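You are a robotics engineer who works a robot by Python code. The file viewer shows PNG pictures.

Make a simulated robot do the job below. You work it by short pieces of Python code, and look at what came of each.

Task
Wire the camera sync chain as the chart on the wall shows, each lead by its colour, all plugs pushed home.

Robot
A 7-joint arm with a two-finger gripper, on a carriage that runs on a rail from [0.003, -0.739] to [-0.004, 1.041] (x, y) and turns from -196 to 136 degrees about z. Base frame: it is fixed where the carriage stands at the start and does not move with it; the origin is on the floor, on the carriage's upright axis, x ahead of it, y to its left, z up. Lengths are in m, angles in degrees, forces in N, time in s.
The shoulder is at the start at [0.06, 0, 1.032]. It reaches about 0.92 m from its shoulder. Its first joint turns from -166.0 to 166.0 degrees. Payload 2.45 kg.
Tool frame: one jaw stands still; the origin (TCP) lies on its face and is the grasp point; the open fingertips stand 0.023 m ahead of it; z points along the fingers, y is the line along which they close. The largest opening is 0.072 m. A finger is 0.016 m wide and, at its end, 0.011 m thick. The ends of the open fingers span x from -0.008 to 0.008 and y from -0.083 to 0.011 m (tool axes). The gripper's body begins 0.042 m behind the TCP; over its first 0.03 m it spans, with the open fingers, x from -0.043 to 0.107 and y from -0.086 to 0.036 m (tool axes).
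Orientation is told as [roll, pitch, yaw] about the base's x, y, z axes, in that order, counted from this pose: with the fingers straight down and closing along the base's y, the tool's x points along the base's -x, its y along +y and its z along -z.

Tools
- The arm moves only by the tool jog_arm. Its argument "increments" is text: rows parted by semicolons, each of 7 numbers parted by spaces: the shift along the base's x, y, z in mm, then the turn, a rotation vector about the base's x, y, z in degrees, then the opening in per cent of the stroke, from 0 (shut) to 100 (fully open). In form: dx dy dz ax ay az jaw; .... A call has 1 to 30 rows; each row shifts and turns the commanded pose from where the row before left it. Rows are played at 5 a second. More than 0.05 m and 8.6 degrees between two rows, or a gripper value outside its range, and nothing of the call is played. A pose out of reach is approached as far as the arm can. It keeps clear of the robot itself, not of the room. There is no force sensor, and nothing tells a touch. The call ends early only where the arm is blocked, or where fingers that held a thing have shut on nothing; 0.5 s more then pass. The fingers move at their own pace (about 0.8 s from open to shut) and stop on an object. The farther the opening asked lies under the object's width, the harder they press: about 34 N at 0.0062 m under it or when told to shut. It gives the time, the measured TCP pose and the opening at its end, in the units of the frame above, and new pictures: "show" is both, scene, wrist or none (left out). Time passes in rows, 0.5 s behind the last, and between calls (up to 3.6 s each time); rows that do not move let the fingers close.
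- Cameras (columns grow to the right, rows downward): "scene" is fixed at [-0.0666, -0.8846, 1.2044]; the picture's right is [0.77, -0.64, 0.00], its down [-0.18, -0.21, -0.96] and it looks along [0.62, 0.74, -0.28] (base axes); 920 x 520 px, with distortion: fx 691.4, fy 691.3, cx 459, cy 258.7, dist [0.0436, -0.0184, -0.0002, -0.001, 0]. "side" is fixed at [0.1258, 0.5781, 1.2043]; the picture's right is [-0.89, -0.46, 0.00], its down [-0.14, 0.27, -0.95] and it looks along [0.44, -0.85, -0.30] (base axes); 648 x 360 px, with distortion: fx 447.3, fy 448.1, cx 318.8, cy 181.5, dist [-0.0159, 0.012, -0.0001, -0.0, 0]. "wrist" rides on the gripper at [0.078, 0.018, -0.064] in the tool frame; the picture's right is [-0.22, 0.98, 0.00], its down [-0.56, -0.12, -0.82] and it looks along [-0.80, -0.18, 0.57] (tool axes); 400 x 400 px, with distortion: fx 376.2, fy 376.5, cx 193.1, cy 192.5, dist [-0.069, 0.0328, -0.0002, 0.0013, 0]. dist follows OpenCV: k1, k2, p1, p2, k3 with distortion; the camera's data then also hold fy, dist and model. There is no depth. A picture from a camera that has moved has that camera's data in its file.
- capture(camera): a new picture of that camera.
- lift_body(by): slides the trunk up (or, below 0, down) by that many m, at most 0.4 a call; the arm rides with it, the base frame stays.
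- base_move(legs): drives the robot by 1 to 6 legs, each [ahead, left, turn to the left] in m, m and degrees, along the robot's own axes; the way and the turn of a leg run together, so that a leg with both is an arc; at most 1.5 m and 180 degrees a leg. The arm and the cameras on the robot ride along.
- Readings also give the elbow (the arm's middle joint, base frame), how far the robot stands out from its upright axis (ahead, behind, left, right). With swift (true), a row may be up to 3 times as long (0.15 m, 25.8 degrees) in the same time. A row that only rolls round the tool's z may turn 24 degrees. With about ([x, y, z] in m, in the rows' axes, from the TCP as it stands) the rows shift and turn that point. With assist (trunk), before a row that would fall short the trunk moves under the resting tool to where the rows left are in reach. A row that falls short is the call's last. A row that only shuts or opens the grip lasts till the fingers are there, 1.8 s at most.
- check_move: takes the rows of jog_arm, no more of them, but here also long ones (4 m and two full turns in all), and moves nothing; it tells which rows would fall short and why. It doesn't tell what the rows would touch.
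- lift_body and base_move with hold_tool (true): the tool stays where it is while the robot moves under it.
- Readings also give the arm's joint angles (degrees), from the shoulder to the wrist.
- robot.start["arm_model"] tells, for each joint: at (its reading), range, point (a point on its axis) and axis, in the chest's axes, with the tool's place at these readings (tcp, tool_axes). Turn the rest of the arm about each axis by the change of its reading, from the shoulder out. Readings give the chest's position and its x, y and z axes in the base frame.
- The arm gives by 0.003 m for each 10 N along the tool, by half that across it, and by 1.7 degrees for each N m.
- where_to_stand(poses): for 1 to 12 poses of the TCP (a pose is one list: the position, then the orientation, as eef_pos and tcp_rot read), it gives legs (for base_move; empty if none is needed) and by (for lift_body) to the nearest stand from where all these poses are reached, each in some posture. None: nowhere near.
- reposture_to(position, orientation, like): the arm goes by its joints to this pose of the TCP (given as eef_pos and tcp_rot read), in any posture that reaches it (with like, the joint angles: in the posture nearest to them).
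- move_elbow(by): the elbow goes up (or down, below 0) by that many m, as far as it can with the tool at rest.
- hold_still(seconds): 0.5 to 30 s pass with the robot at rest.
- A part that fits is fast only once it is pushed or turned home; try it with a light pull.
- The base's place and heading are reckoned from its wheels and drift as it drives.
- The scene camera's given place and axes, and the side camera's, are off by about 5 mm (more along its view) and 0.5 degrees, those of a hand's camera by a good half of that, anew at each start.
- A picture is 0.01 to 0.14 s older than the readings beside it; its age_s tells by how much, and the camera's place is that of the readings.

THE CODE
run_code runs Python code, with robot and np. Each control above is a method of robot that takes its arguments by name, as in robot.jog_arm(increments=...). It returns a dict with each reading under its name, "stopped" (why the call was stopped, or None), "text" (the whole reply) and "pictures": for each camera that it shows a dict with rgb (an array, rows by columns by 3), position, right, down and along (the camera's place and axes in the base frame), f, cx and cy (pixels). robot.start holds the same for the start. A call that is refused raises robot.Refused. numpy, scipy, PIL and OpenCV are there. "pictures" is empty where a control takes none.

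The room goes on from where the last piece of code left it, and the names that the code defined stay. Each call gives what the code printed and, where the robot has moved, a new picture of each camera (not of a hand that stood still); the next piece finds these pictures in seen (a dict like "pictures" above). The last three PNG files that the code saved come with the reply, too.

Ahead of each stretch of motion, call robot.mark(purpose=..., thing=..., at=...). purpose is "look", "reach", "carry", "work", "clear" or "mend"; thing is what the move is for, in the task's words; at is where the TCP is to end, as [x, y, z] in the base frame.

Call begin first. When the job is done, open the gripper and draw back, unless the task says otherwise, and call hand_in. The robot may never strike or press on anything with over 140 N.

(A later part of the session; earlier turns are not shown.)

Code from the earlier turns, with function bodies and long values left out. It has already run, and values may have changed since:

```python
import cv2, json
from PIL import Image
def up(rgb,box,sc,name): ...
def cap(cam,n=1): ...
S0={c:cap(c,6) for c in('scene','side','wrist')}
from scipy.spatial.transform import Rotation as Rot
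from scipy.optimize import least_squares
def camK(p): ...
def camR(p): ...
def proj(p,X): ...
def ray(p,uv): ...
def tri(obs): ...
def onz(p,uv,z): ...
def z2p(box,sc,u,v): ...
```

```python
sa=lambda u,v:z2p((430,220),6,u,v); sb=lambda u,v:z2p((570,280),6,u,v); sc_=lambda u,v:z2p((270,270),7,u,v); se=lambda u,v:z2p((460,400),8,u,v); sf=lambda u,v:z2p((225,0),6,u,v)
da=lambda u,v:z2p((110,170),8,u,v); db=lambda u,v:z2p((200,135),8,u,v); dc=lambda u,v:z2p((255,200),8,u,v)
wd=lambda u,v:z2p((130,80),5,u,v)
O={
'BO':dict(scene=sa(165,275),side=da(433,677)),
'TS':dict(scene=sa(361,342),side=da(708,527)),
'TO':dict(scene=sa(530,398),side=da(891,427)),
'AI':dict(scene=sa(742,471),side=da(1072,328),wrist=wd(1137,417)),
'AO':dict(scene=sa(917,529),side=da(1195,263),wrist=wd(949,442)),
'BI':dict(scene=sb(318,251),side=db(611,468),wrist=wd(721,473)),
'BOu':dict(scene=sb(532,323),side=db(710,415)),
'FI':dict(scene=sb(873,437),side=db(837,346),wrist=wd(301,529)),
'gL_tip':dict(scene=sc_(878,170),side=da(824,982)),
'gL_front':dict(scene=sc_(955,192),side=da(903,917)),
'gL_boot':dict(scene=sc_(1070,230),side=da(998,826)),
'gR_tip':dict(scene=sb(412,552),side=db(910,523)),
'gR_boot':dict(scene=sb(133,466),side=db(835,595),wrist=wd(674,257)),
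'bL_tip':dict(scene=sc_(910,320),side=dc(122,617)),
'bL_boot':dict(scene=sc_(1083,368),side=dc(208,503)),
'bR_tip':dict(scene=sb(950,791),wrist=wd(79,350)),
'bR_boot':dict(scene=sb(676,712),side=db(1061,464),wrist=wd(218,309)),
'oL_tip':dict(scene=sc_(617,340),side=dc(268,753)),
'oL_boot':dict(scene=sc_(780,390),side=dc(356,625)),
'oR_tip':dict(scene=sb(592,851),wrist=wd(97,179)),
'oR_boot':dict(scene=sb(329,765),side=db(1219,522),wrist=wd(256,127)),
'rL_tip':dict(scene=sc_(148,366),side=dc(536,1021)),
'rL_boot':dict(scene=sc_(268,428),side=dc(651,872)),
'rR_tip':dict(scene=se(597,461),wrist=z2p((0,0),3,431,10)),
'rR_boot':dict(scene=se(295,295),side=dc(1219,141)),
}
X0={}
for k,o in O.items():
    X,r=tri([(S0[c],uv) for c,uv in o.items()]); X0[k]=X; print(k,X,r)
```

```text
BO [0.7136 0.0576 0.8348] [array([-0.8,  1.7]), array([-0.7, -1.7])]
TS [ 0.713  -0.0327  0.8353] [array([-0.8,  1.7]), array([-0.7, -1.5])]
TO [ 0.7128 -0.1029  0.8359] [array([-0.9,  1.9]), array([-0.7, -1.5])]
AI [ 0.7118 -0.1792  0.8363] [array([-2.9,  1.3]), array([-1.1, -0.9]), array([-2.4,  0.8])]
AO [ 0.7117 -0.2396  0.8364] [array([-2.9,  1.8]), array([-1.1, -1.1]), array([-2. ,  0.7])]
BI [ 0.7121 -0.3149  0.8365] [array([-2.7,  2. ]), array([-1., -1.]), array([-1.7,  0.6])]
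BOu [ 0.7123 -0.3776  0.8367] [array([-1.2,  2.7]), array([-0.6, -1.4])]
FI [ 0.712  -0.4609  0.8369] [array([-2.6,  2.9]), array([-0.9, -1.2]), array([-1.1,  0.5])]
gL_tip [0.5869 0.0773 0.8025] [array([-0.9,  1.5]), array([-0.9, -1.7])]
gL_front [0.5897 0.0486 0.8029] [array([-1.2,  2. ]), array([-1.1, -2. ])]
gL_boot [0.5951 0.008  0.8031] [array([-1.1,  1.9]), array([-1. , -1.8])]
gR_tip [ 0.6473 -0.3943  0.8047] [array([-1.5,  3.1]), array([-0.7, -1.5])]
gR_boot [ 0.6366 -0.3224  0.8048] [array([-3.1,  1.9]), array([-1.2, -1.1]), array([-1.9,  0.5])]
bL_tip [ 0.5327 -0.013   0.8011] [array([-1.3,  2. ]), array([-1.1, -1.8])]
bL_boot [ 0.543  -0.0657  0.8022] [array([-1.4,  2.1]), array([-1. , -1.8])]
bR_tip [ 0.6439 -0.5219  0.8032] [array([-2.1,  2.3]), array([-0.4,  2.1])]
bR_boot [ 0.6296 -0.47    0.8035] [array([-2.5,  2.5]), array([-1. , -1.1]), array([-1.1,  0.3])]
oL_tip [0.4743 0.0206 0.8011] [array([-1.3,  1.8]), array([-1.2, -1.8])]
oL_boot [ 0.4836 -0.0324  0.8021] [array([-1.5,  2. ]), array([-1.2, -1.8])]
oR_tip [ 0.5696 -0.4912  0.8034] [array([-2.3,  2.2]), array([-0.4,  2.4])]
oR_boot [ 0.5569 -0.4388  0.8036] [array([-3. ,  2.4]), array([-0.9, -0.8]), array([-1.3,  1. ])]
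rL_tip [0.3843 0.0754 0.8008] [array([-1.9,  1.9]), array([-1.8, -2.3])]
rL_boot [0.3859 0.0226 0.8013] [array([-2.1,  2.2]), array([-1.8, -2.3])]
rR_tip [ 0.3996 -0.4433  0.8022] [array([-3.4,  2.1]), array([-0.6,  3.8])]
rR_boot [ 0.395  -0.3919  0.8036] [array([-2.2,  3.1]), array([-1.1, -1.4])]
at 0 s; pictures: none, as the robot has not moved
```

```python
AM=robot.start['arm_model']
q0=np.array(AM['at']); PT=np.array(AM['point']); AX=np.array(AM['axis']); AX/=np.linalg.norm(AX,axis=1)[:,None]; RNG=np.array(AM['range'])
T0=np.array(AM['tcp']); RT0=np.array(AM['tool_axes']).T
chest=np.array(robot.start['chest position'])
def fk(q,chest=chest):
    R=np.eye(3);t=np.zeros(3);pts=[];axs=[]
    for i in range(7):
        pts.append(R@PT[i]+t+chest); axs.append(R@AX[i])
        Ri=Rot.from_rotvec(AX[i]*np.radians(q[i]-q0[i])).as_matrix()
        t=t+R@(PT[i]-Ri@PT[i]); R=R@Ri
    return R@T0+t+chest,R@RT0,np.array(pts),np.array(axs)
R0=np.diag([-1.,1,-1])
def rpy2R(r): return Rot.from_euler('xyz',r,degrees=True).as_matrix()@R0
def R2rpy(R): return Rot.from_matrix(R@R0.T).as_euler('xyz',degrees=True)
def Rgrip(psi,th):
    p,t=np.radians(psi),np.radians(th); d=np.array([np.cos(p),np.sin(p),0]); ez=np.array([0,0,1.])
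    z=d*np.sin(t)-ez*np.cos(t); x=d*np.cos(t)+ez*np.sin(t)
    return np.array([x,np.cross(z,x),z]).T
def ik(p,R,qi,q3):
    def f(v):
        q=np.insert(v,2,q3); a,b,_,_=fk(q)
        return np.r_[(a-p)*5,Rot.from_matrix(b@R.T).as_rotvec()]
    r=least_squares(f,np.delete(qi,2)); q=np.insert(r.x,2,q3); q=(q+180)%360-180
    return q,r.cost
print(fk(np.zeros(7))[2],fk(np.zeros(7))[3],fk(np.zeros(7))[1])
TH=40
tests={'gR':([0.64,-0.34,0.815],-82),'TS':([0.68,-0.04,0.85],0),'gL':([0.59,0.02,0.815],97),'BO':([0.68,0.05,0.85],0),'bR':([0.635,-0.48,0.815],-75),'FI':([0.68,-0.467,0.85],0),'rL':([0.385,0.035,0.815],92),'rR':([0.397,-0.405,0.815],-85)}
for k,(p,psi) in tests.items():
    for q3 in(-45,-20,0,20,45):
        out=[]
        for sgn in(1,-1):
            best=None
            for q5 in(-90,0,90,180):
                q,c=ik(np.array(p),Rgrip(psi,TH),np.array([20,50,q3,70,q5,sgn*70,0.]),q3)
                if c<1e-8 and q[5]*sgn>0 and q[3]>0: best=q;break
            out.append(None if best is None else np.round(best).astype(int))
        print(k,q3,*out)
```

```text
[[ 0.0597 -0.0004  0.8625]
 [ 0.0597 -0.0004  1.0309]
 [ 0.0597 -0.0004  1.1526]
 [ 0.098  -0.0004  1.4368]
 [ 0.0598 -0.0004  1.5405]
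 [ 0.0598 -0.0003  1.7609]
 [ 0.0598 -0.0003  1.8309]] [[ 0.      0.     -1.    ]
 [ 0.      1.      0.    ]
 [ 0.      0.      1.    ]
 [ 0.0001  1.     -0.    ]
 [-0.      0.      1.    ]
 [ 0.      0.8659  0.5001]
 [ 0.      0.0001  1.    ]] [[ 1.     -0.      0.    ]
 [ 0.      1.      0.0001]
 [-0.     -0.0001  1.    ]]
gR -45 [  -2   72  -45   80    6   25 -124] [  -2   72  -45   80 -162  -25   68]
gR -20 [ 10  64 -20  80 -52  30 -84] [ 10  64 -20  80 144 -30 111]
gR 0 [ 22  62   0  80 -79  43 -74] [ 22  62   0  80 123 -43 128]
gR 20 [  33   64   20   80 -100   58  -74] [ 33  64  20  80 111 -58 137]
gR 45 [  46   72   45   80 -124   78  -82] [ 46  72  45  80 101 -78 143]
TS -45 [-26  60 -45 106 115  42  63] [-26  60 -45 106 -43 -42 -95]
TS -20 [-10  51 -20 106 133  25  41] [ -10   51  -20  106  -35  -25 -127]
TS 0 [  4  49   0 106 164  17   3] [   4   49    0  106   -7  -17 -168]
TS 20 [  19   51   20  106 -157   20  -47] None
TS 45 [  35   60   45  106 -137   35  -88] [ 35  60  45 106  61 -35 110]
gL -45 [-18  68 -45  94  48 102 -12] [ -18   68  -45   94  -69 -102 -129]
gL -20 [ -3  59 -20  94  42  78   4] [  -3   59  -20   94  -94  -78 -132]
gL 0 [10 57  0 94 32 64 17] [  10   57    0   94 -114  -64 -128]
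gL 20 [23 59 20 94 15 54 34] [  23   59   20   94 -136  -54 -117]
gL 45 [ 38  68  45  94 -18  49  63] [  38   68   45   94 -172  -49  -92]
BO -45 [-36  60 -45 105 120  34  71] [-36  60 -45 105 -43 -34 -91]
BO -20 [-20  51 -20 105 148  19  36] [ -20   51  -20  105  -22  -19 -134]
BO 0 [  -6   49    0  105 -170   17  -14] [ -6  49   0 105  19 -17 175]
BO 20 [   8   51   20  105 -144   25  -54] [  8  51  20 105  49 -25 139]
BO 45 [  25   60   45  105 -136   43  -85] [ 25  60  45 105  66 -43 117]
bR -45 [  14   76  -45   64   24   25 -154] [  14   76  -45   64 -144  -25   38]
bR -20 [  25   70  -20   64  -34   25 -114] [ 25  70 -20  64 158 -25  78]
bR 0 [ 34  68   0  64 -69  34 -98] [ 34  68   0  64 128 -34  99]
bR 20 [ 43  70  20  64 -93  46 -95] [ 43  70  20  64 111 -46 109]
bR 45 [  54   76   45   64 -118   63 -100] [ 54  76  45  64  96 -63 114]
FI -45 [ 26  76 -45  53  76  65  75] [ 26  76 -45  53 -68 -65 -70]
FI -20 [ 35  71 -20  53  58  51  81] [ 35  71 -20  53 -96 -51 -72]
FI 0 [43 70  0 53 38 41 91] [  43   70    0   53 -121  -41  -68]
FI 20 [ 51  71  20  53  11  35 107] [  51   71   20   53 -151  -35  -55]
FI 45 None [ 59  76  45  53 167 -35 -31]
rL -45 [-23  60 -45 137  60  92 -38] [ -23   60  -45  137  -65  -92 -164]
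rL -20 [ -3  49 -20 137  66  63 -26] [  -3   49  -20  137  -80  -63 -172]
rL 0 [ 14  47   0 137  67  45 -18] [  14   47    0  137  -90  -45 -174]
rL 20 [ 31  49  20 137  62  28  -5] [  31   49   20  137 -103  -28 -171]
rL 45 [ 51  60  45 137  -6  10  70] [  51   60   45  137  179  -10 -104]
rR -45 [  8  62 -45 119 158  18  73] [  8  62 -45 119 -13 -18 -98]
rR -20 [  26   52  -20  119 -144   25    1] None
rR 0 [  41   50    0  119 -134   38  -24] [ 41  50   0 119  65 -38 175]
rR 20 [  57   52   20  119 -134   52  -41] [ 57  52  20 119  73 -53 167]
rR 45 [  75   62   45  119 -142   75  -62] [ 75  62  45 119  80 -75 160]
at 0 s; pictures: none, as the robot has not moved
```

```python
def rowstr(rows): return '; '.join(' '.join('%.3f'%v for v in r) for r in rows)
def longrows(p,R,wps,jaw=50):
    rows=[]
    for p1,R1 in wps:
        p1=np.array(p1,float)
        rows.append(np.r_[(p1-p)*1000,Rot.from_matrix(R1@R.T).as_rotvec(degrees=True),jaw]); p,R=p1,R1
    return rows
p=np.array(robot.start['eef_pos']);R=rpy2R(robot.start['tcp_rot'])
for TH in(30,40,50):
    w=[([0.64,-0.34,0.86],Rgrip(-82,TH)),([0.64,-0.34,0.815],Rgrip(-82,TH)),([0.62,-0.30,0.87],Rgrip(-70,TH)),([0.62,-0.04,0.85],Rgrip(0,TH)),([0.68,-0.04,0.85],Rgrip(0,TH)),([0.64,-0.04,0.89],Rgrip(0,TH)),([0.59,0.02,0.86],Rgrip(97,TH)),([0.59,0.02,0.815],Rgrip(97,TH)),([0.62,0.05,0.85],Rgrip(0,TH)),([0.68,0.05,0.85],Rgrip(0,TH)),([0.54,-0.05,0.83],Rgrip(100,TH)),([0.68,-0.185,0.85],Rgrip(0,TH)),([0.635,-0.48,0.83],Rgrip(-75,TH))]
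    try:
        r=robot.check_move(increments=rowstr(longrows(p,R,w)))
        print(TH,{k:v for k,v in r.items() if k!='pictures'})
    except robot.Refused as e: print(TH,'refused',e)
```

```text
30 {'stopped': None, 'text': 'every row is in reach', 'every row is in reach': ''}
40 {'stopped': None, 'text': 'every row is in reach', 'every row is in reach': ''}
50 {'stopped': None, 'text': 'every row is in reach', 'every row is in reach': ''}
at 0 s; pictures: scene, wrist, side
```

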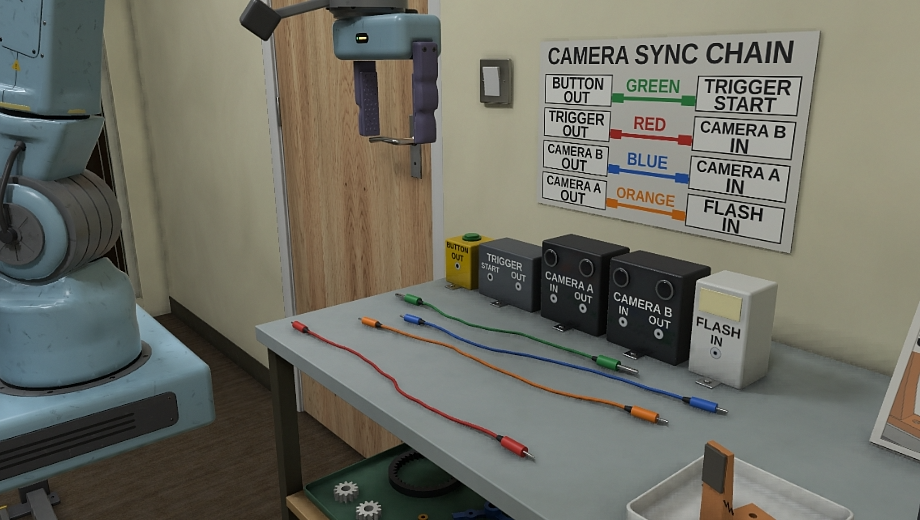

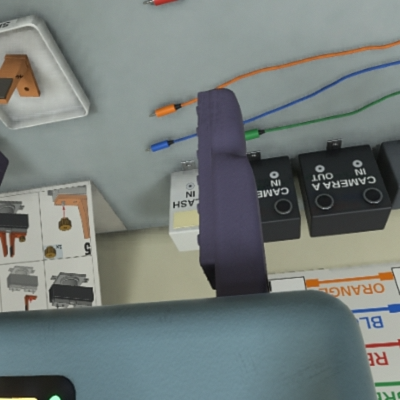

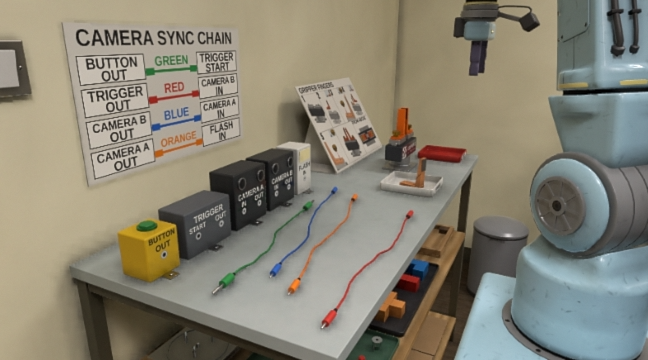

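```python
def p2z(box,sc,uv): return (np.asarray(uv)-np.array(box[:2])+.5)*sc-.5
def overlay(p,box,sc,name,lines=(),pts=()):
    x0,y0,x1,y1=box
    im=cv2.resize(p['rgb'][y0:y1,x0:x1],None,fx=sc,fy=sc,interpolation=cv2.INTER_CUBIC).copy()
    for L in lines:
        z=p2z(box,sc,proj(p,L)); cv2.polylines(im,[np.round(z*16).astype(np.int32)],False,(255,0,255),1,cv2.LINE_AA,4)
    for X in pts:
        z=p2z(box,sc,proj(p,X)[0]); cv2.circle(im,tuple(int(v) for v in np.round(z*16)),3*16,(255,0,255),1,cv2.LINE_AA,4)
    if name: Image.fromarray(im).save(name)
    return im
def boxlines(lo,hi,p=np.zeros(3),R=np.eye(3)):
    c=lambda i,j,k:p+R@np.array([(lo,hi)[i][0],(lo,hi)[j][1],(lo,hi)[k][2]])
    L=[[c(0,0,k),c(1,0,k),c(1,1,k),c(0,1,k),c(0,0,k)] for k in(0,1)]+[[c(i,j,0),c(i,j,1)] for i in(0,1) for j in(0,1)]
    return [np.array(l) for l in L]
Ls=boxlines([-.008,0,-.04],[.008,.011,.023],p,R)+boxlines([-.008,-.083,-.04],[.008,-.072,.023],p,R)+boxlines([-.02,-.08,-.075],[.02,.03,-.042],p,R)
overlay(S0['scene'],(225,0,475,170),6,'a.png',Ls)
overlay(S0['side'],(440,0,550,90),10,'b.png',Ls)
overlay(S0['wrist'],(0,0,400,400),3,'c.png',Ls[:12])
for k,(a,b) in {'A top front right':(sa(1030,217),db(520,225)),'A top front left':(sa(678,130),db(265,330)),'A bot front right':(sa(1005,700),db(528,630)),'A bot front left':(sa(668,577),db(292,768)),'A top back left':(sa(845,85),db(78,302)),'button top':(sa(250,92),da(298,428)),'F top front right':(sb(1078,90),db(882,72)),'A lens L':(sa(724,226),db(337,390)),'B lens R':(sb(567,58),db(722,215))}.items():
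    print(k,tri([(S0['scene'],a),(S0['side'],b)]))
print('chart',tri([(S0['scene'],(538,203)),(S0['side'],(88,186))]))
```

```text
A top front right (array([ 0.7123, -0.2732,  0.9259]), [array([-0.7,  2. ]), array([-0.4, -1.2])])
A top front left (array([ 0.7146, -0.1547,  0.9244]), [array([-0.5,  1.3]), array([-0.3, -1. ])])
A bot front right (array([ 0.7147, -0.2715,  0.798 ]), [array([-1.1,  2.4]), array([-0.7, -1.5])])
A bot front left (array([ 0.7155, -0.1548,  0.7972]), [array([-0.9,  1.9]), array([-0.6, -1.4])])
A top back left (array([ 0.7797, -0.1548,  0.9248]), [array([-0.7,  2.1]), array([-0.5, -1.6])])
button top (array([0.7478, 0.0568, 0.8882]), [array([-0.5,  1.3]), array([-0.5, -1.4])])
F top front right (array([ 0.7121, -0.4983,  0.9264]), [array([-0.8,  2.3]), array([-0.3, -1. ])])
A lens L (array([ 0.709 , -0.1768,  0.9029]), [array([-0.7,  1.9]), array([-0.5, -1.4])])
B lens R (array([ 0.7091, -0.3832,  0.9033]), [array([-0.9,  2.5]), array([-0.4, -1.3])])
chart (array([0.9134, 0.0464, 0.9295]), [array([-0.2,  0.7]), array([-0.2, -0.7])])
at 0 s; pictures: a.png, b.png, c.png
```

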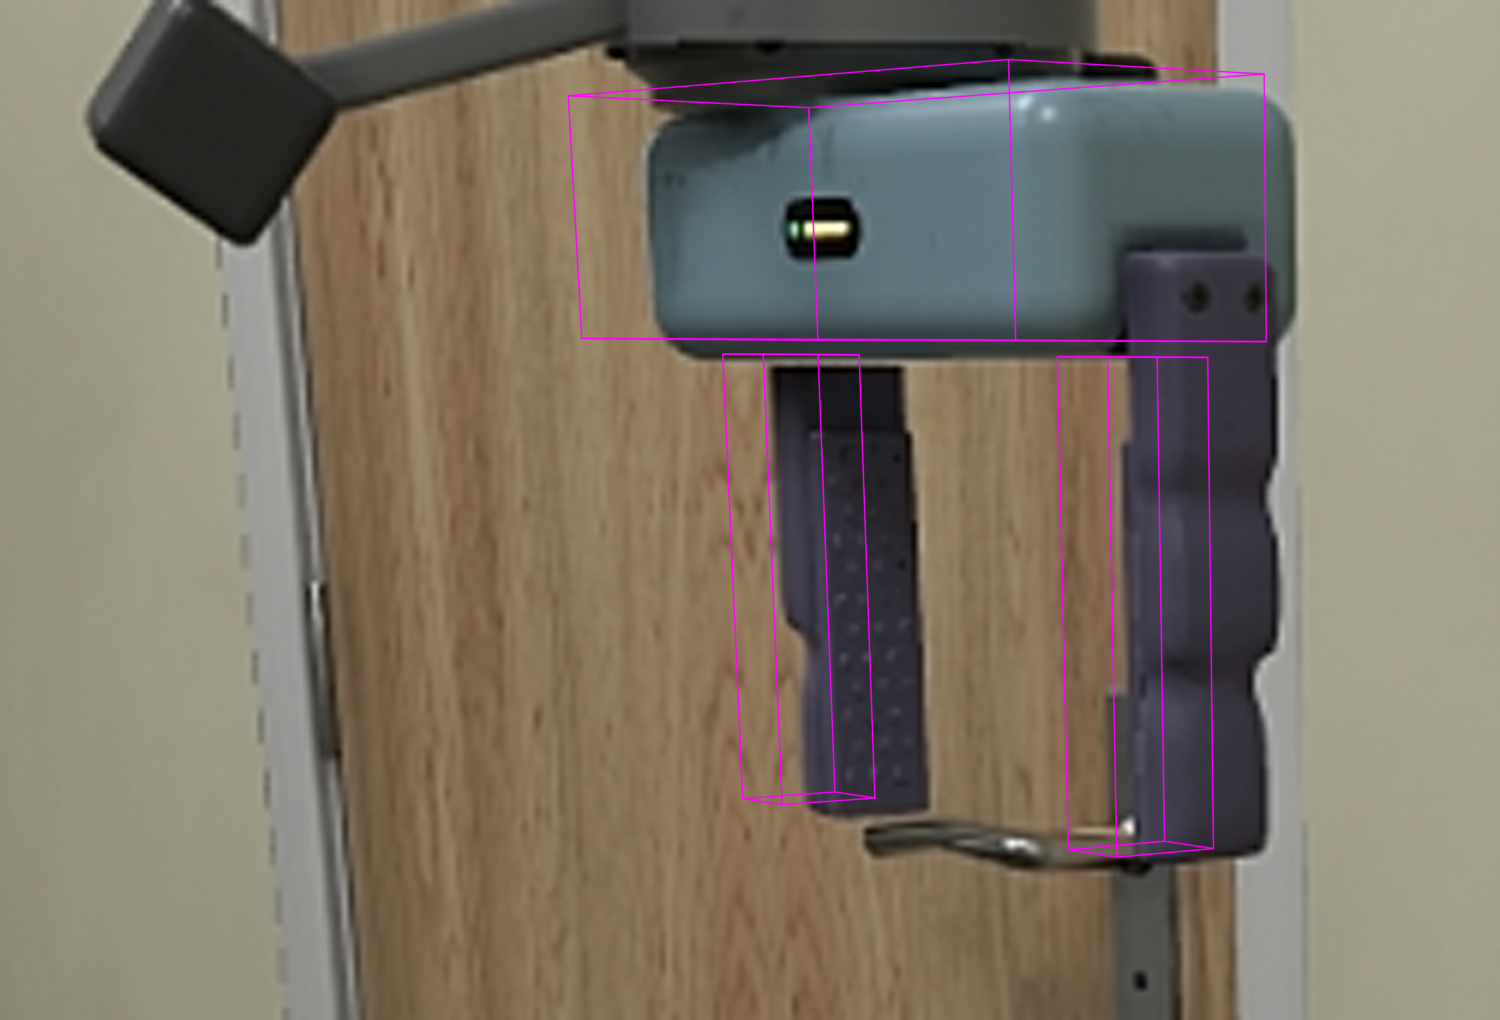

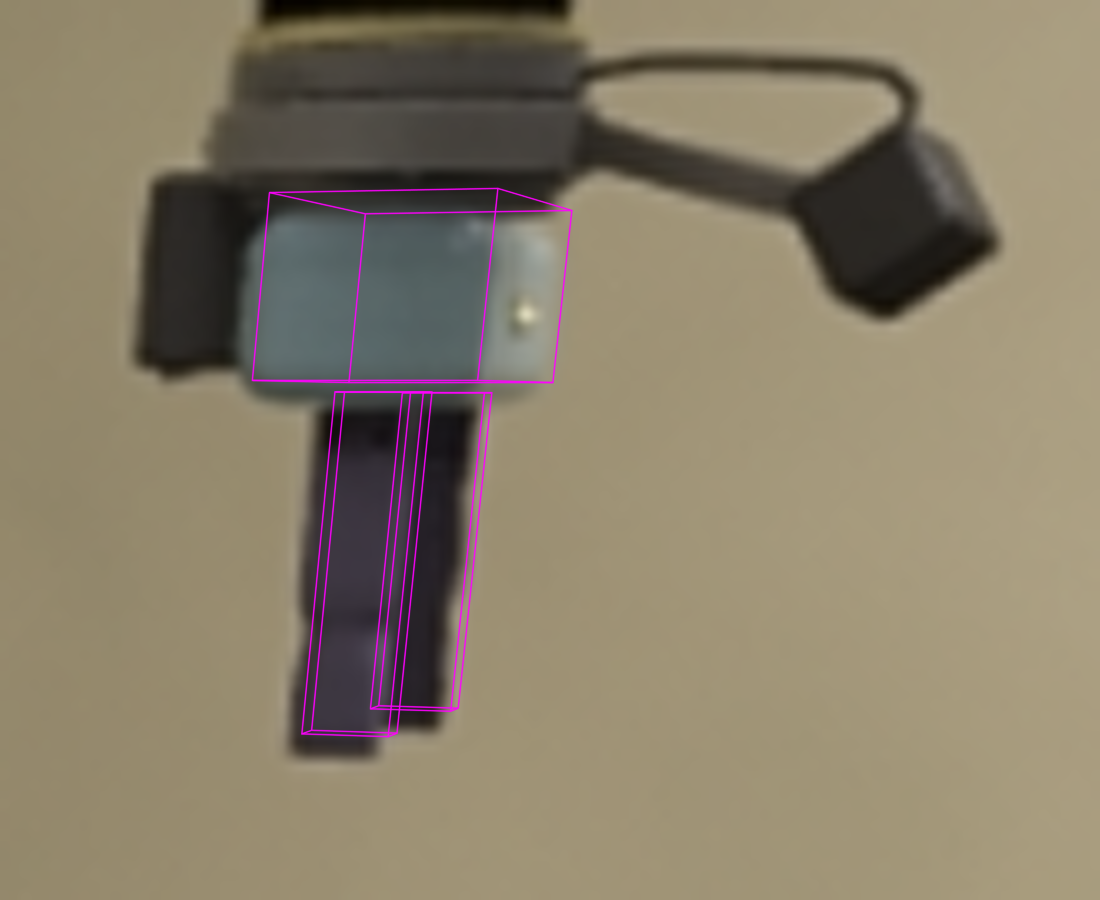

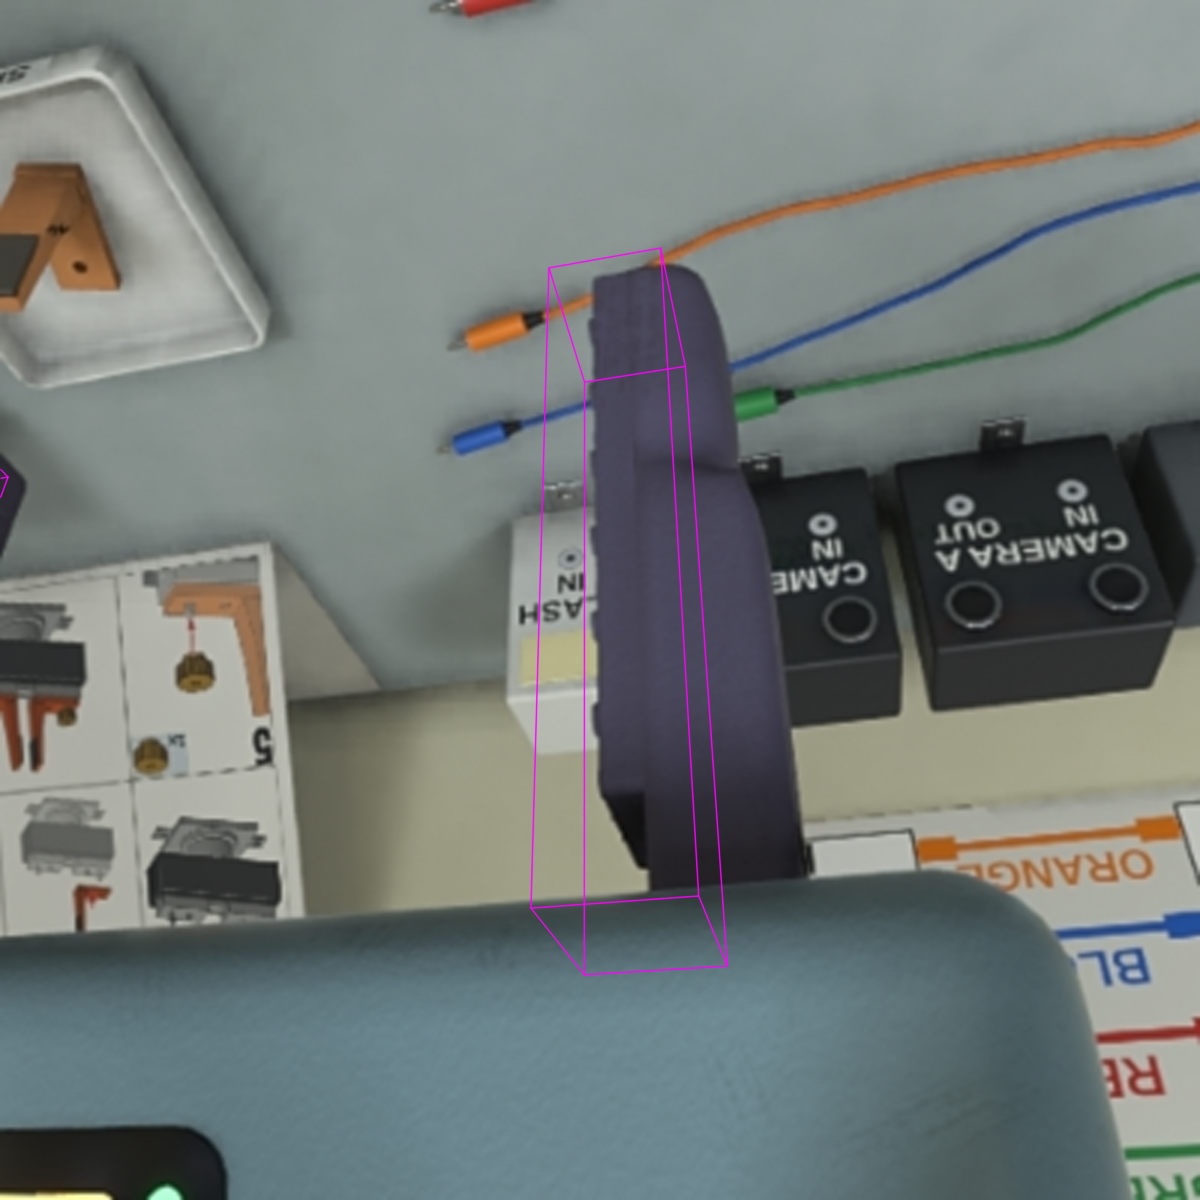

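```python
from scipy.interpolate import PchipInterpolator
TH=40.
CORN=np.array([-0.008,0,0.023])
def tcp_of(C,psi,th=None): return np.array(C,float)-Rgrip(psi,TH if th is None else th)@CORN
cmd=dict(p=np.array(robot.start['eef_pos']),psi=180.,th=0.,jaw=100.)
LOG=[]
def plan(wps,vmax=0.04,wmax=7.5,ramp=2.5,start=None):
    # wps: (tcp, psi, th, jaw); smooth curve, eased at both ends
    c=start or cmd
    W=np.array([np.r_[c['p'],c['psi'],c['th'],c['jaw']]]+[np.r_[w[0],w[1],w[2],w[3]] for w in wps])
    cost=lambda D:np.maximum(np.linalg.norm(D[:,:3],axis=1)/vmax,np.hypot(D[:,3],D[:,4])/wmax)
    u=np.r_[0,np.cumsum(np.sqrt(cost(np.diff(W,axis=0))+1e-6))]
    f=PchipInterpolator(u,W); uu=np.linspace(0,u[-1],600); s=np.r_[0,np.cumsum(cost(np.diff(f(uu),axis=0))+1e-12)]
    n=1
    while True:
        k=np.arange(n)+.5; v=np.minimum(1,np.minimum(k,n-k)/ramp)
        if v.sum()>=s[-1]: break
        n+=1
    return f(np.interp(np.cumsum(v)/v.sum()*s[-1],s,uu))
def torows(Q,start=None):
    c=start or cmd; p=c['p'];R=Rgrip(c['psi'],c['th']);rows=[]
    for q in Q:
        R1=Rgrip(q[3],q[4]); rows.append(np.r_[(q[:3]-p)*1000,Rot.from_matrix(R1@R.T).as_rotvec(degrees=True),np.clip(q[5],0,100)]); p=q[:3];R=R1
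    return rows
def play(Q,check=True):
    global last
    Q=np.array(Q); assert len(Q)<=30,len(Q)
    s=rowstr(torows(Q))
    if check:
        c=robot.check_move(increments=s)
        if 'every row is in reach' not in c['text']: print('NOT PLAYED',c['text']); return None
    r=robot.jog_arm(increments=s); last=r
    q=Q[-1]; cmd.update(p=q[:3].copy(),psi=q[3],th=q[4],jaw=q[5])
    Rm=rpy2R(r['tcp_rot']); e=(np.array(r['eef_pos'])-cmd['p'])*1000; er=Rot.from_matrix(Rm@Rgrip(cmd['psi'],cmd['th']).T).as_rotvec(degrees=True)
    LOG.append((dict(cmd),r))
    print('rows',len(Q),'t',r['t'],'stopped',r['stopped'],'pos',r['eef_pos'],'err mm',np.round(e,1),'deg',np.round(er,2),'open',r['opening'],'q',r['joint angles'],'chest',r['chest position'])
    return r
V={'w0':S0['wrist']}; V['w0']['tp']=np.array(robot.start['eef_pos']);V['w0']['tR']=rpy2R(robot.start['tcp_rot']);V['w0']['cmd']=dict(cmd)
SC={'w0':S0['scene']};SD={'w0':S0['side']}
def snap(name,n=3):
    V[name]=cap('wrist',n); V[name]['tp']=np.array(last['eef_pos']); V[name]['tR']=rpy2R(last['tcp_rot']); V[name]['cmd']=dict(cmd); V[name]['open']=last['opening']
    SC[name]=cap('scene',n); SD[name]=cap('side',n)
t1=tcp_of([0.612,-0.338,0.865],278)
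Q=plan([(t1,278,TH,45)])
print(len(Q),t1)
robot.mark(purpose='reach',thing='green lead, right plug',at=[float(v) for v in tcp_of([0.631,-0.345,0.797],278)])
r=play(Q); print(r['text']); snap('w1')
up(V['w1']['rgb'],(0,0,400,400),3,'a.png')
```

```text
17 [ 0.6108 -0.3294  0.8878]
rows 17 t 4.0 stopped None pos [0.611, -0.3259, 0.8891] err mm [0.2 3.5 1.3] deg [ 0.08  0.17 -0.13] open 0.0317 q [12.2, 52.4, -14.8, 89.4, -61.3, 34.6, -81.8] chest [-0.0003, -0.0004, 1.0309]
t: 4.0
eef_pos: [0.611, -0.3259, 0.8891]
tcp_rot: [0.2, 39.9, 98.0]
opening: 0.0317
joint angles: [12.2, 52.4, -14.8, 89.4, -61.3, 34.6, -81.8]
elbow: [0.3931, -0.0834, 1.2475]
joints allow a turn about the tool's z of: [360.0, -90.0]
trunk travel left (down, up): [-0.515, 0.075]
robot x, y, heading: [-0.0012, -0.0006, -0.1]
stands out: [0.687, 0.228, 1.251, 0.95]
chest position: [-0.0003, -0.0004, 1.0309]
chest axes: [[1.0, 0.0, 0.0], [0.0, 1.0, 0.0], [0.0, 0.0, 1.0]]
at 4 s; pictures: scene, wrist, side, a.png
```

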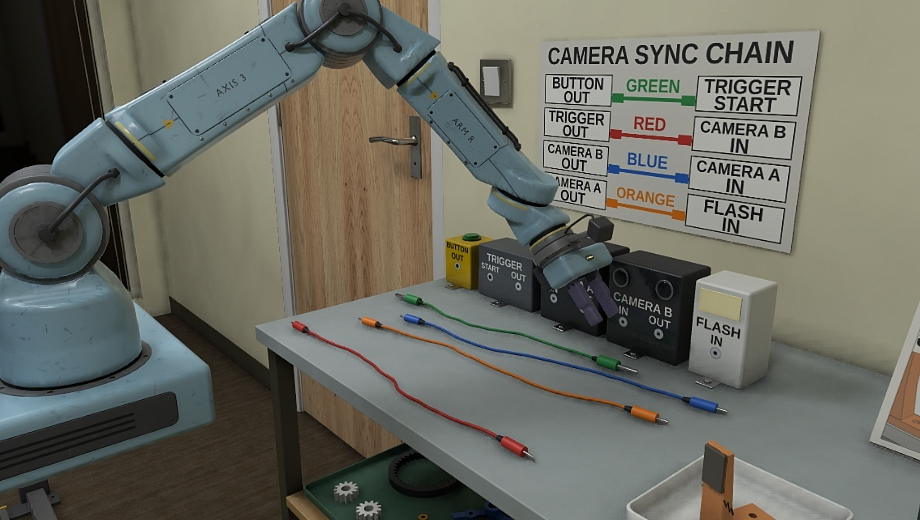

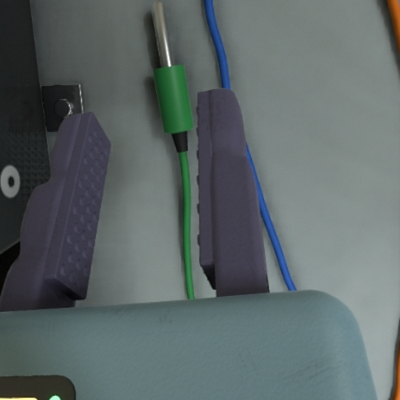

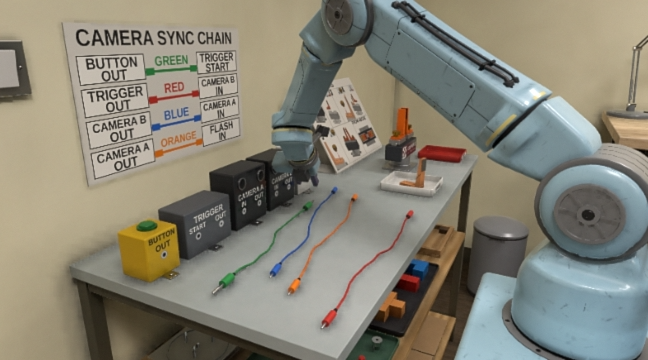

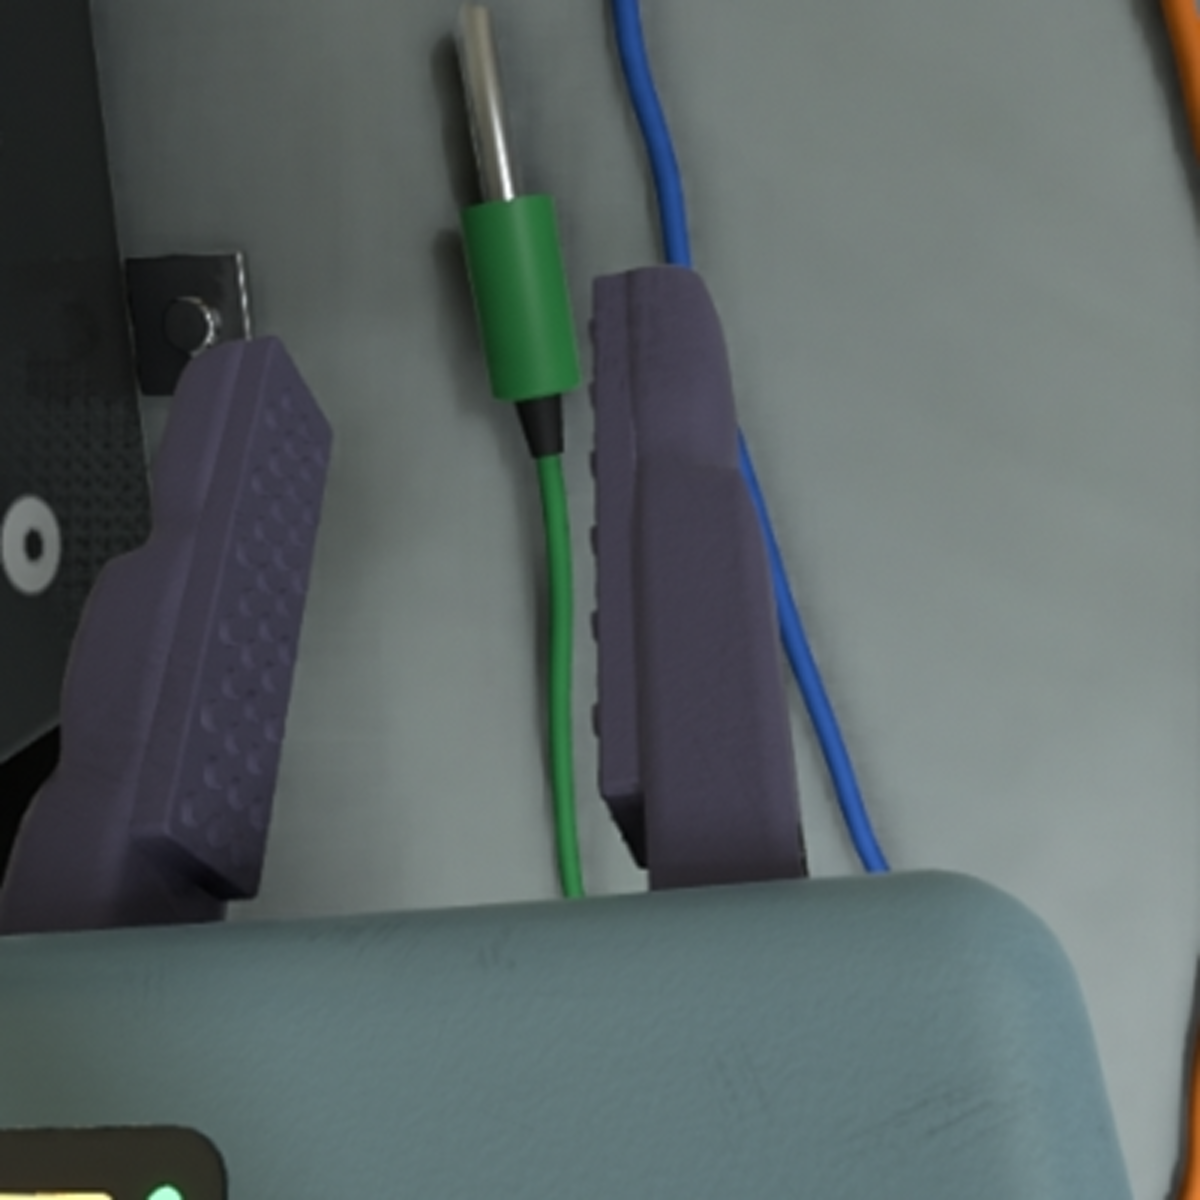

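```python
for k in V:
    v=V[k]; print(k, v['tR'].T@(v['position']-v['tp']), (v['tR'].T@camR(v)).T.ravel(), v['reading'])
w=cap('wrist'); print(w['position'],V['w1']['position'],seen['wrist']['position'])
a,b,_,_=fk(np.array(last['joint angles'])); print(a,R2rpy(b))
up(SC['w1']['rgb'],(520,210,670,385),6,'a.png')
up(SD['w1']['rgb'],(255,120,355,220),10,'b.png')
up(V['w1']['rgb'],(30,0,260,200),6,'c.png')
```

```text
w0 [ 0.0778  0.0191 -0.0642] [-0.2195  0.9756  0.0024 -0.5582 -0.1236 -0.8204 -0.8001 -0.1815  0.5718] {'stopped': None, 'text': 'taken', 'taken': ''}
w1 [ 0.079   0.018  -0.0632] [-0.2175  0.976  -0.0007 -0.5606 -0.1255 -0.8185 -0.799  -0.1777  0.5745] {'stopped': None, 'text': 'taken', 'taken': ''}
[ 0.5962 -0.3482  0.9883] [ 0.5962 -0.3482  0.9883] [ 0.5962 -0.3482  0.9883]
[ 0.6111 -0.3264  0.8875] [ 0.1568 39.9609 97.9623]
at 4 s; pictures: a.png, b.png, c.png
```

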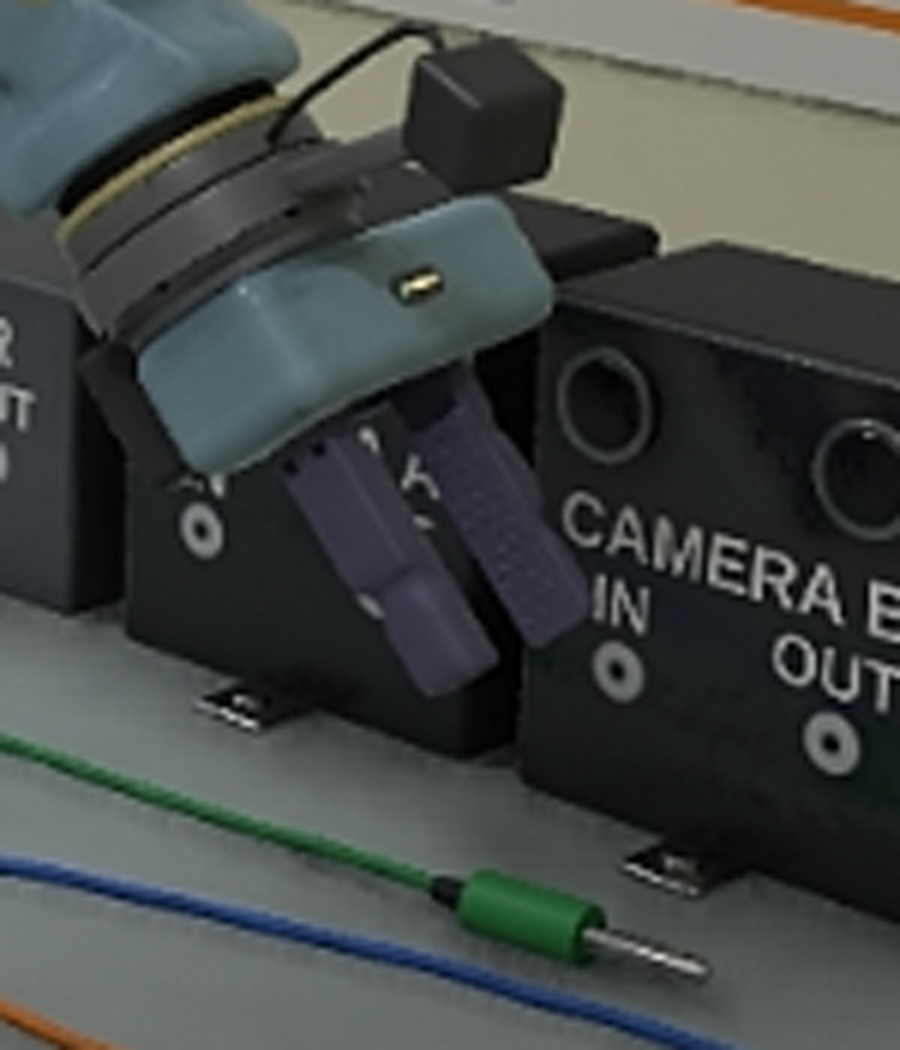

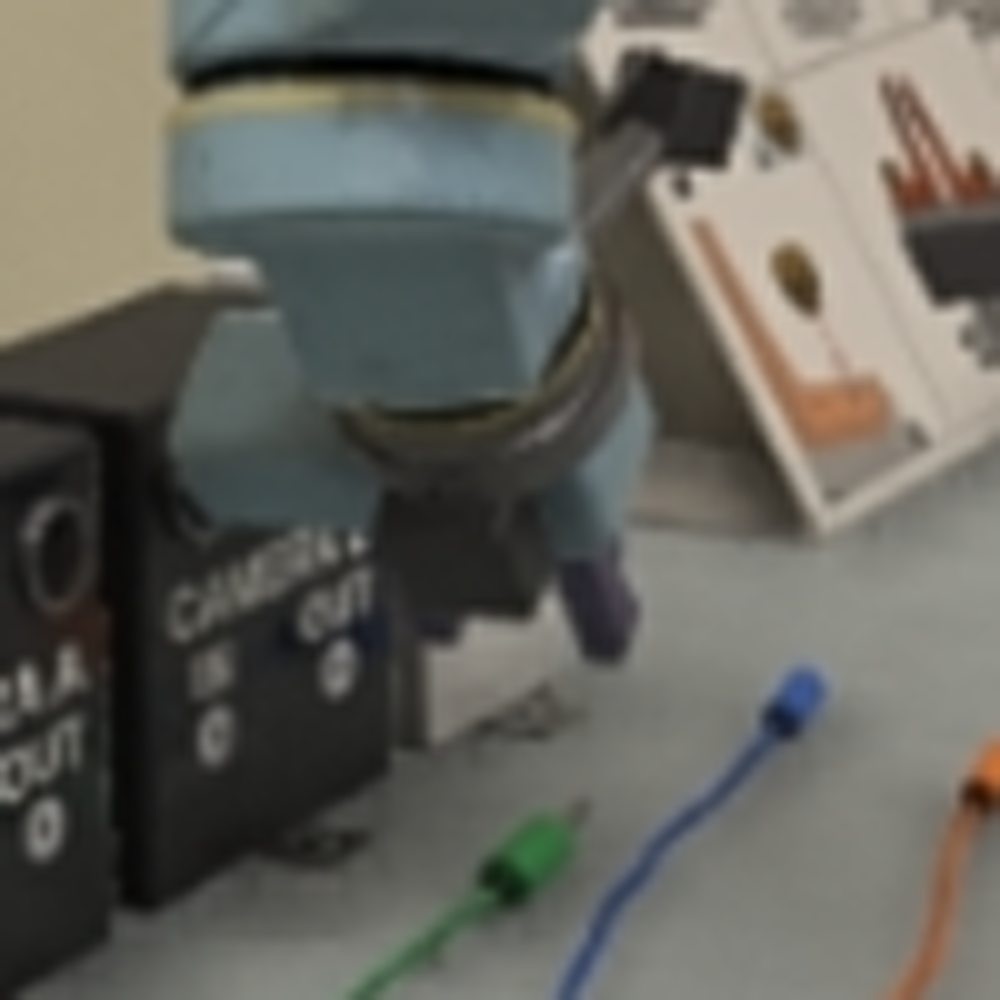

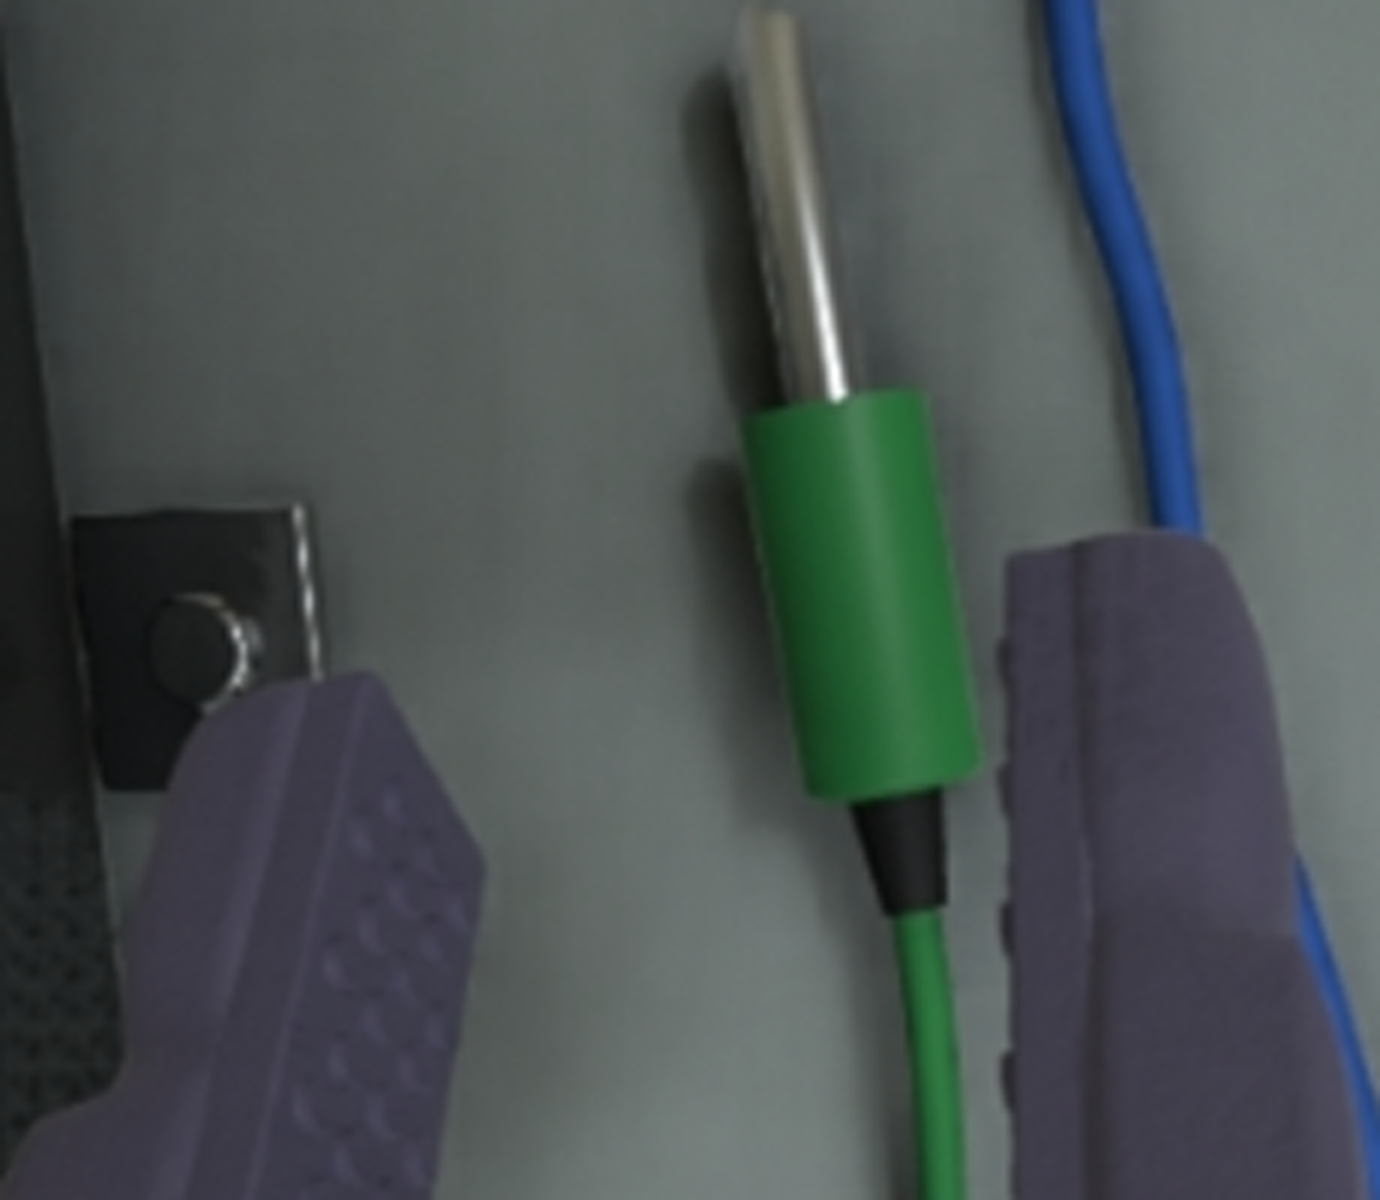

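```python
from scipy.ndimage import gaussian_filter, map_coordinates
from scipy.special import erf
from scipy.spatial import ConvexHull
MP=np.array([0.0783,0.018,-0.0645]); MR=R0.T@camR(V['w0'])
def toolpose(v):
    R=camR(v)@MR.T; return v['position']-R@MP,R
def circ(c,n,r,N=40):
    n=np.array(n,float);n/=np.linalg.norm(n); a=np.cross(n,[0.01,0.02,1.]);a/=np.linalg.norm(a);b=np.cross(n,a)
    t=np.arange(N)*2*np.pi/N; return c+r*(np.outer(np.cos(t),a)+np.outer(np.sin(t),b))
def hull_sd(P2,pts):
    eq=ConvexHull(P2).equations; return (pts@eq[:,:2].T+eq[:,2]).max(1)
def fit_ring(p,X,uv0,rh,Rr=0.0075,th=0.001,free=False,mask=None,show=None):
    # X approximate centre of the ring's front; returns the pixel of that centre
    c0=proj(p,X)[0]; g=p['rgb'].astype(float).mean(2)
    def polys(Rr,rh,th): return proj(p,np.r_[circ(X,[1,0,0],Rr),circ(X+[th,0,0],[1,0,0],Rr)])-c0,proj(p,circ(X,[1,0,0],rh))-c0
    Po,Ph=polys(Rr,rh,th); m=int(np.abs(Po).max()+4)
    yy,xx=np.mgrid[int(uv0[1])-m:int(uv0[1])+m+1,int(uv0[0])-m:int(uv0[0])+m+1]; px=np.c_[xx.ravel(),yy.ravel()]
    ok=(px[:,0]>=0)&(px[:,1]>=0)&(px[:,0]<g.shape[1])&(px[:,1]<g.shape[0])&(hull_sd(Po,px-uv0)<max(1.2,0.12*m)); px=px[ok]
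    if mask is not None: px=px[mask(px)]
    I=g[px[:,1],px[:,0]]
    def f(v):
        a,b=polys(Rr*v[3],rh*v[4],th*(v[5] if free else 1))
        A=np.c_[np.ones(len(px)),.5-.5*erf(hull_sd(a,px-v[:2])/v[2]),.5-.5*erf(hull_sd(b,px-v[:2])/v[2])]
        return np.r_[A@np.linalg.lstsq(A,I,rcond=None)[0]-I,(v[3:]-1)*30]
    r=least_squares(f,np.r_[uv0,1.,1,1,1],diff_step=1e-4,loss='soft_l1',f_scale=8)
    return r.x,np.sqrt(np.mean(r.fun**2))
SOCK=['BO','TS','TO','AI','AO','BI','BOu','FI']
RH={k:(0.0036 if k in('BO','TS') else 0.0024) for k in SOCK}
print(fit_ring(V['w1'],X0['BI'],z2p((0,0),3,34,545),0.0024,free=True))
for k in SOCK:
    for c,uv in O[k].items():
        x,e=fit_ring(S0[c],X0[k],uv,RH[k]); print(k,c,np.round(x[:2]-uv,2),np.round(x[2:5],2),round(e,1))
```

```text
(array([ 10.3173, 181.1399,   1.2634,   0.9515,   0.986 ,   0.1745]), np.float64(9.517166243393172))
BO scene [-0.26  0.05] [0.52 0.84 1.  ] 3.9
BO side [0.13 0.03] [0.8  0.87 0.97] 3.5
TS scene [-0.22 -0.09] [0.45 0.91 1.04] 5.2
TS side [0.14 0.07] [0.71 0.97 0.94] 3.1
TO scene [-0.28  0.09] [0.63 0.89 0.98] 5.3
TO side [0.21 0.06] [0.73 0.92 0.86] 4.9
AI scene [-0.27 -0.14] [0.55 0.92 1.05] 6.6
AI side [0.41 0.07] [0.69 0.93 0.99] 8.3
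AI wrist [0.06 0.02] [0.96 0.97 0.98] 4.0
AO scene [-0.27  0.06] [0.63 0.92 1.05] 6.6
AO side [ 0.26 -0.09] [0.68 0.95 0.72] 5.5
AO wrist [0.06 0.07] [0.87 0.97 1.01] 5.1
BI scene [-0.26 -0.  ] [0.62 0.93 0.99] 6.3
BI side [ 0.29 -0.  ] [0.89 0.92 0.92] 7.0
BI wrist [-0.09  0.04] [0.93 0.97 0.99] 5.2
BOu scene [-0.31  0.03] [0.56 0.94 0.96] 6.4
BOu side [ 0.26 -0.09] [0.65 0.96 0.94] 6.2
FI scene [-0.35  0.23] [0.49 1.1  0.95] 10.4
FI side [0.15 0.04] [0.53 1.   1.  ] 4.4
FI wrist [-0.09  0.12] [0.49 1.09 1.07] 4.8
at 4 s; pictures: none, as the robot has not moved
```

```python
up(np.clip(V['w1']['rgb']*1.6,0,255).astype(np.uint8),(0,155,50,210),16,'a.png')
def chroma(rgb,col):
    a=rgb.astype(float); r,g,b=a[...,0],a[...,1],a[...,2]
    return {'g':g-(r+b)/2,'b':b-(r+g)/2,'o':r-b,'r':r-(g+b)/2}[col]
def dirv(psi,el=0): 
    a,e=np.radians(psi),np.radians(el); return np.array([np.cos(a)*np.cos(e),np.sin(a)*np.cos(e),np.sin(e)])
def cylpts(c,d,r,L): return np.r_[circ(c+d*L/2,d,r),circ(c-d*L/2,d,r)]
def body_edges(p,col,c,d,r,L,shift=(0,0),win=3.,step=None,keep=None):
    P2=proj(p,cylpts(c,d,r,L))+shift; h=ConvexHull(P2); H=P2[np.r_[h.vertices,h.vertices[0]]]
    s=np.r_[0,np.cumsum(np.linalg.norm(np.diff(H,axis=0),axis=1))]; step=step or max(1,s[-1]/70)
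    img=p['rgb'].astype(float); ch=chroma(p['rgb'],col); out=[]
    for t in np.arange(0,s[-1],step):
        i=np.searchsorted(s,t,'right')-1; e=(H[i+1]-H[i])/(s[i+1]-s[i]); q=H[i]+e*(t-s[i]); n=np.array([e[1],-e[0]])
        ts=np.arange(-win,win+.01,.2); S=q+np.outer(ts,n)
        if S.min()<0 or S[:,0].max()>img.shape[1]-1 or S[:,1].max()>img.shape[0]-1: continue
        pr=map_coordinates(ch,[S[:,1],S[:,0]],order=1)
        if pr[:3].mean()<18 or pr[-3:].mean()>0.35*pr[:3].mean(): continue
        C=np.array([map_coordinates(img[...,k],[S[:,1],S[:,0]],order=1) for k in range(3)])
        g=gaussian_filter(np.linalg.norm(np.diff(C,axis=1),axis=0),2); j=g.argmax(); w=np.clip(g-0.5*g[j],0,None); w[np.abs(np.arange(len(g))-j)>8]=0
        e2=q+n*((w*(ts[:-1]+.1)).sum()/w.sum())
        if keep is None or keep(e2): out.append(e2)
    return np.array(out)
def fit_body2d(p,col,c,d,r,L,uv0=None,keep=None):
    # follows the outline in one picture; returns edge points
    c=np.array(c,float); o=p['position']; dist=np.linalg.norm(c-o)
    if uv0 is not None: c=o+ray(p,uv0)[1]*dist
    vd=(c-o)/dist
    for win in((8,4,3) if dist<0.35 else (3,2.5,2.2)):
        E=body_edges(p,col,c,d,r,L,win=win,keep=keep)
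        mod=lambda v:(c+v[:3]*1e-3,Rot.from_rotvec(vd*np.radians(v[3])).apply(d),r,L+v[4]*1e-3)
        res=least_squares(lambda v:np.r_[hull_sd(proj(p,cylpts(*mod(v))),E),v[:3]@vd/20,v[4]/2],np.zeros(5),loss='soft_l1',f_scale=.3)
        c,d,_,L=mod(res.x)
    return E[np.abs(res.fun[:len(E)])<0.8]
def showE(p,E,name,sc=8,m=25):
    b=(max(0,int(E[:,0].min()-m)),max(0,int(E[:,1].min()-m)),int(E[:,0].max()+m),int(E[:,1].max()+m)); im=overlay(p,b,sc,None)
    for e in p2z(b,sc,E): cv2.circle(im,tuple(int(v) for v in np.round(e)),2,(255,255,0),-1)
    Image.fromarray(im).save(name)
cg=np.array([0.641,-0.349,0.804]);dg=dirv(278)
E1=fit_body2d(V['w1'],'g',cg,dg,0.0075,0.032,z2p((30,0),6,864,596)); showE(V['w1'],E1,'b.png',6)
E2=fit_body2d(SC['w1'],'g',cg,dg,0.0075,0.032,z2p((520,210),6,532,917)); showE(SC['w1'],E2,'c.png',14)
print(len(E1),len(E2))
```

```text
64 55
at 4 s; pictures: a.png, b.png, c.png
```

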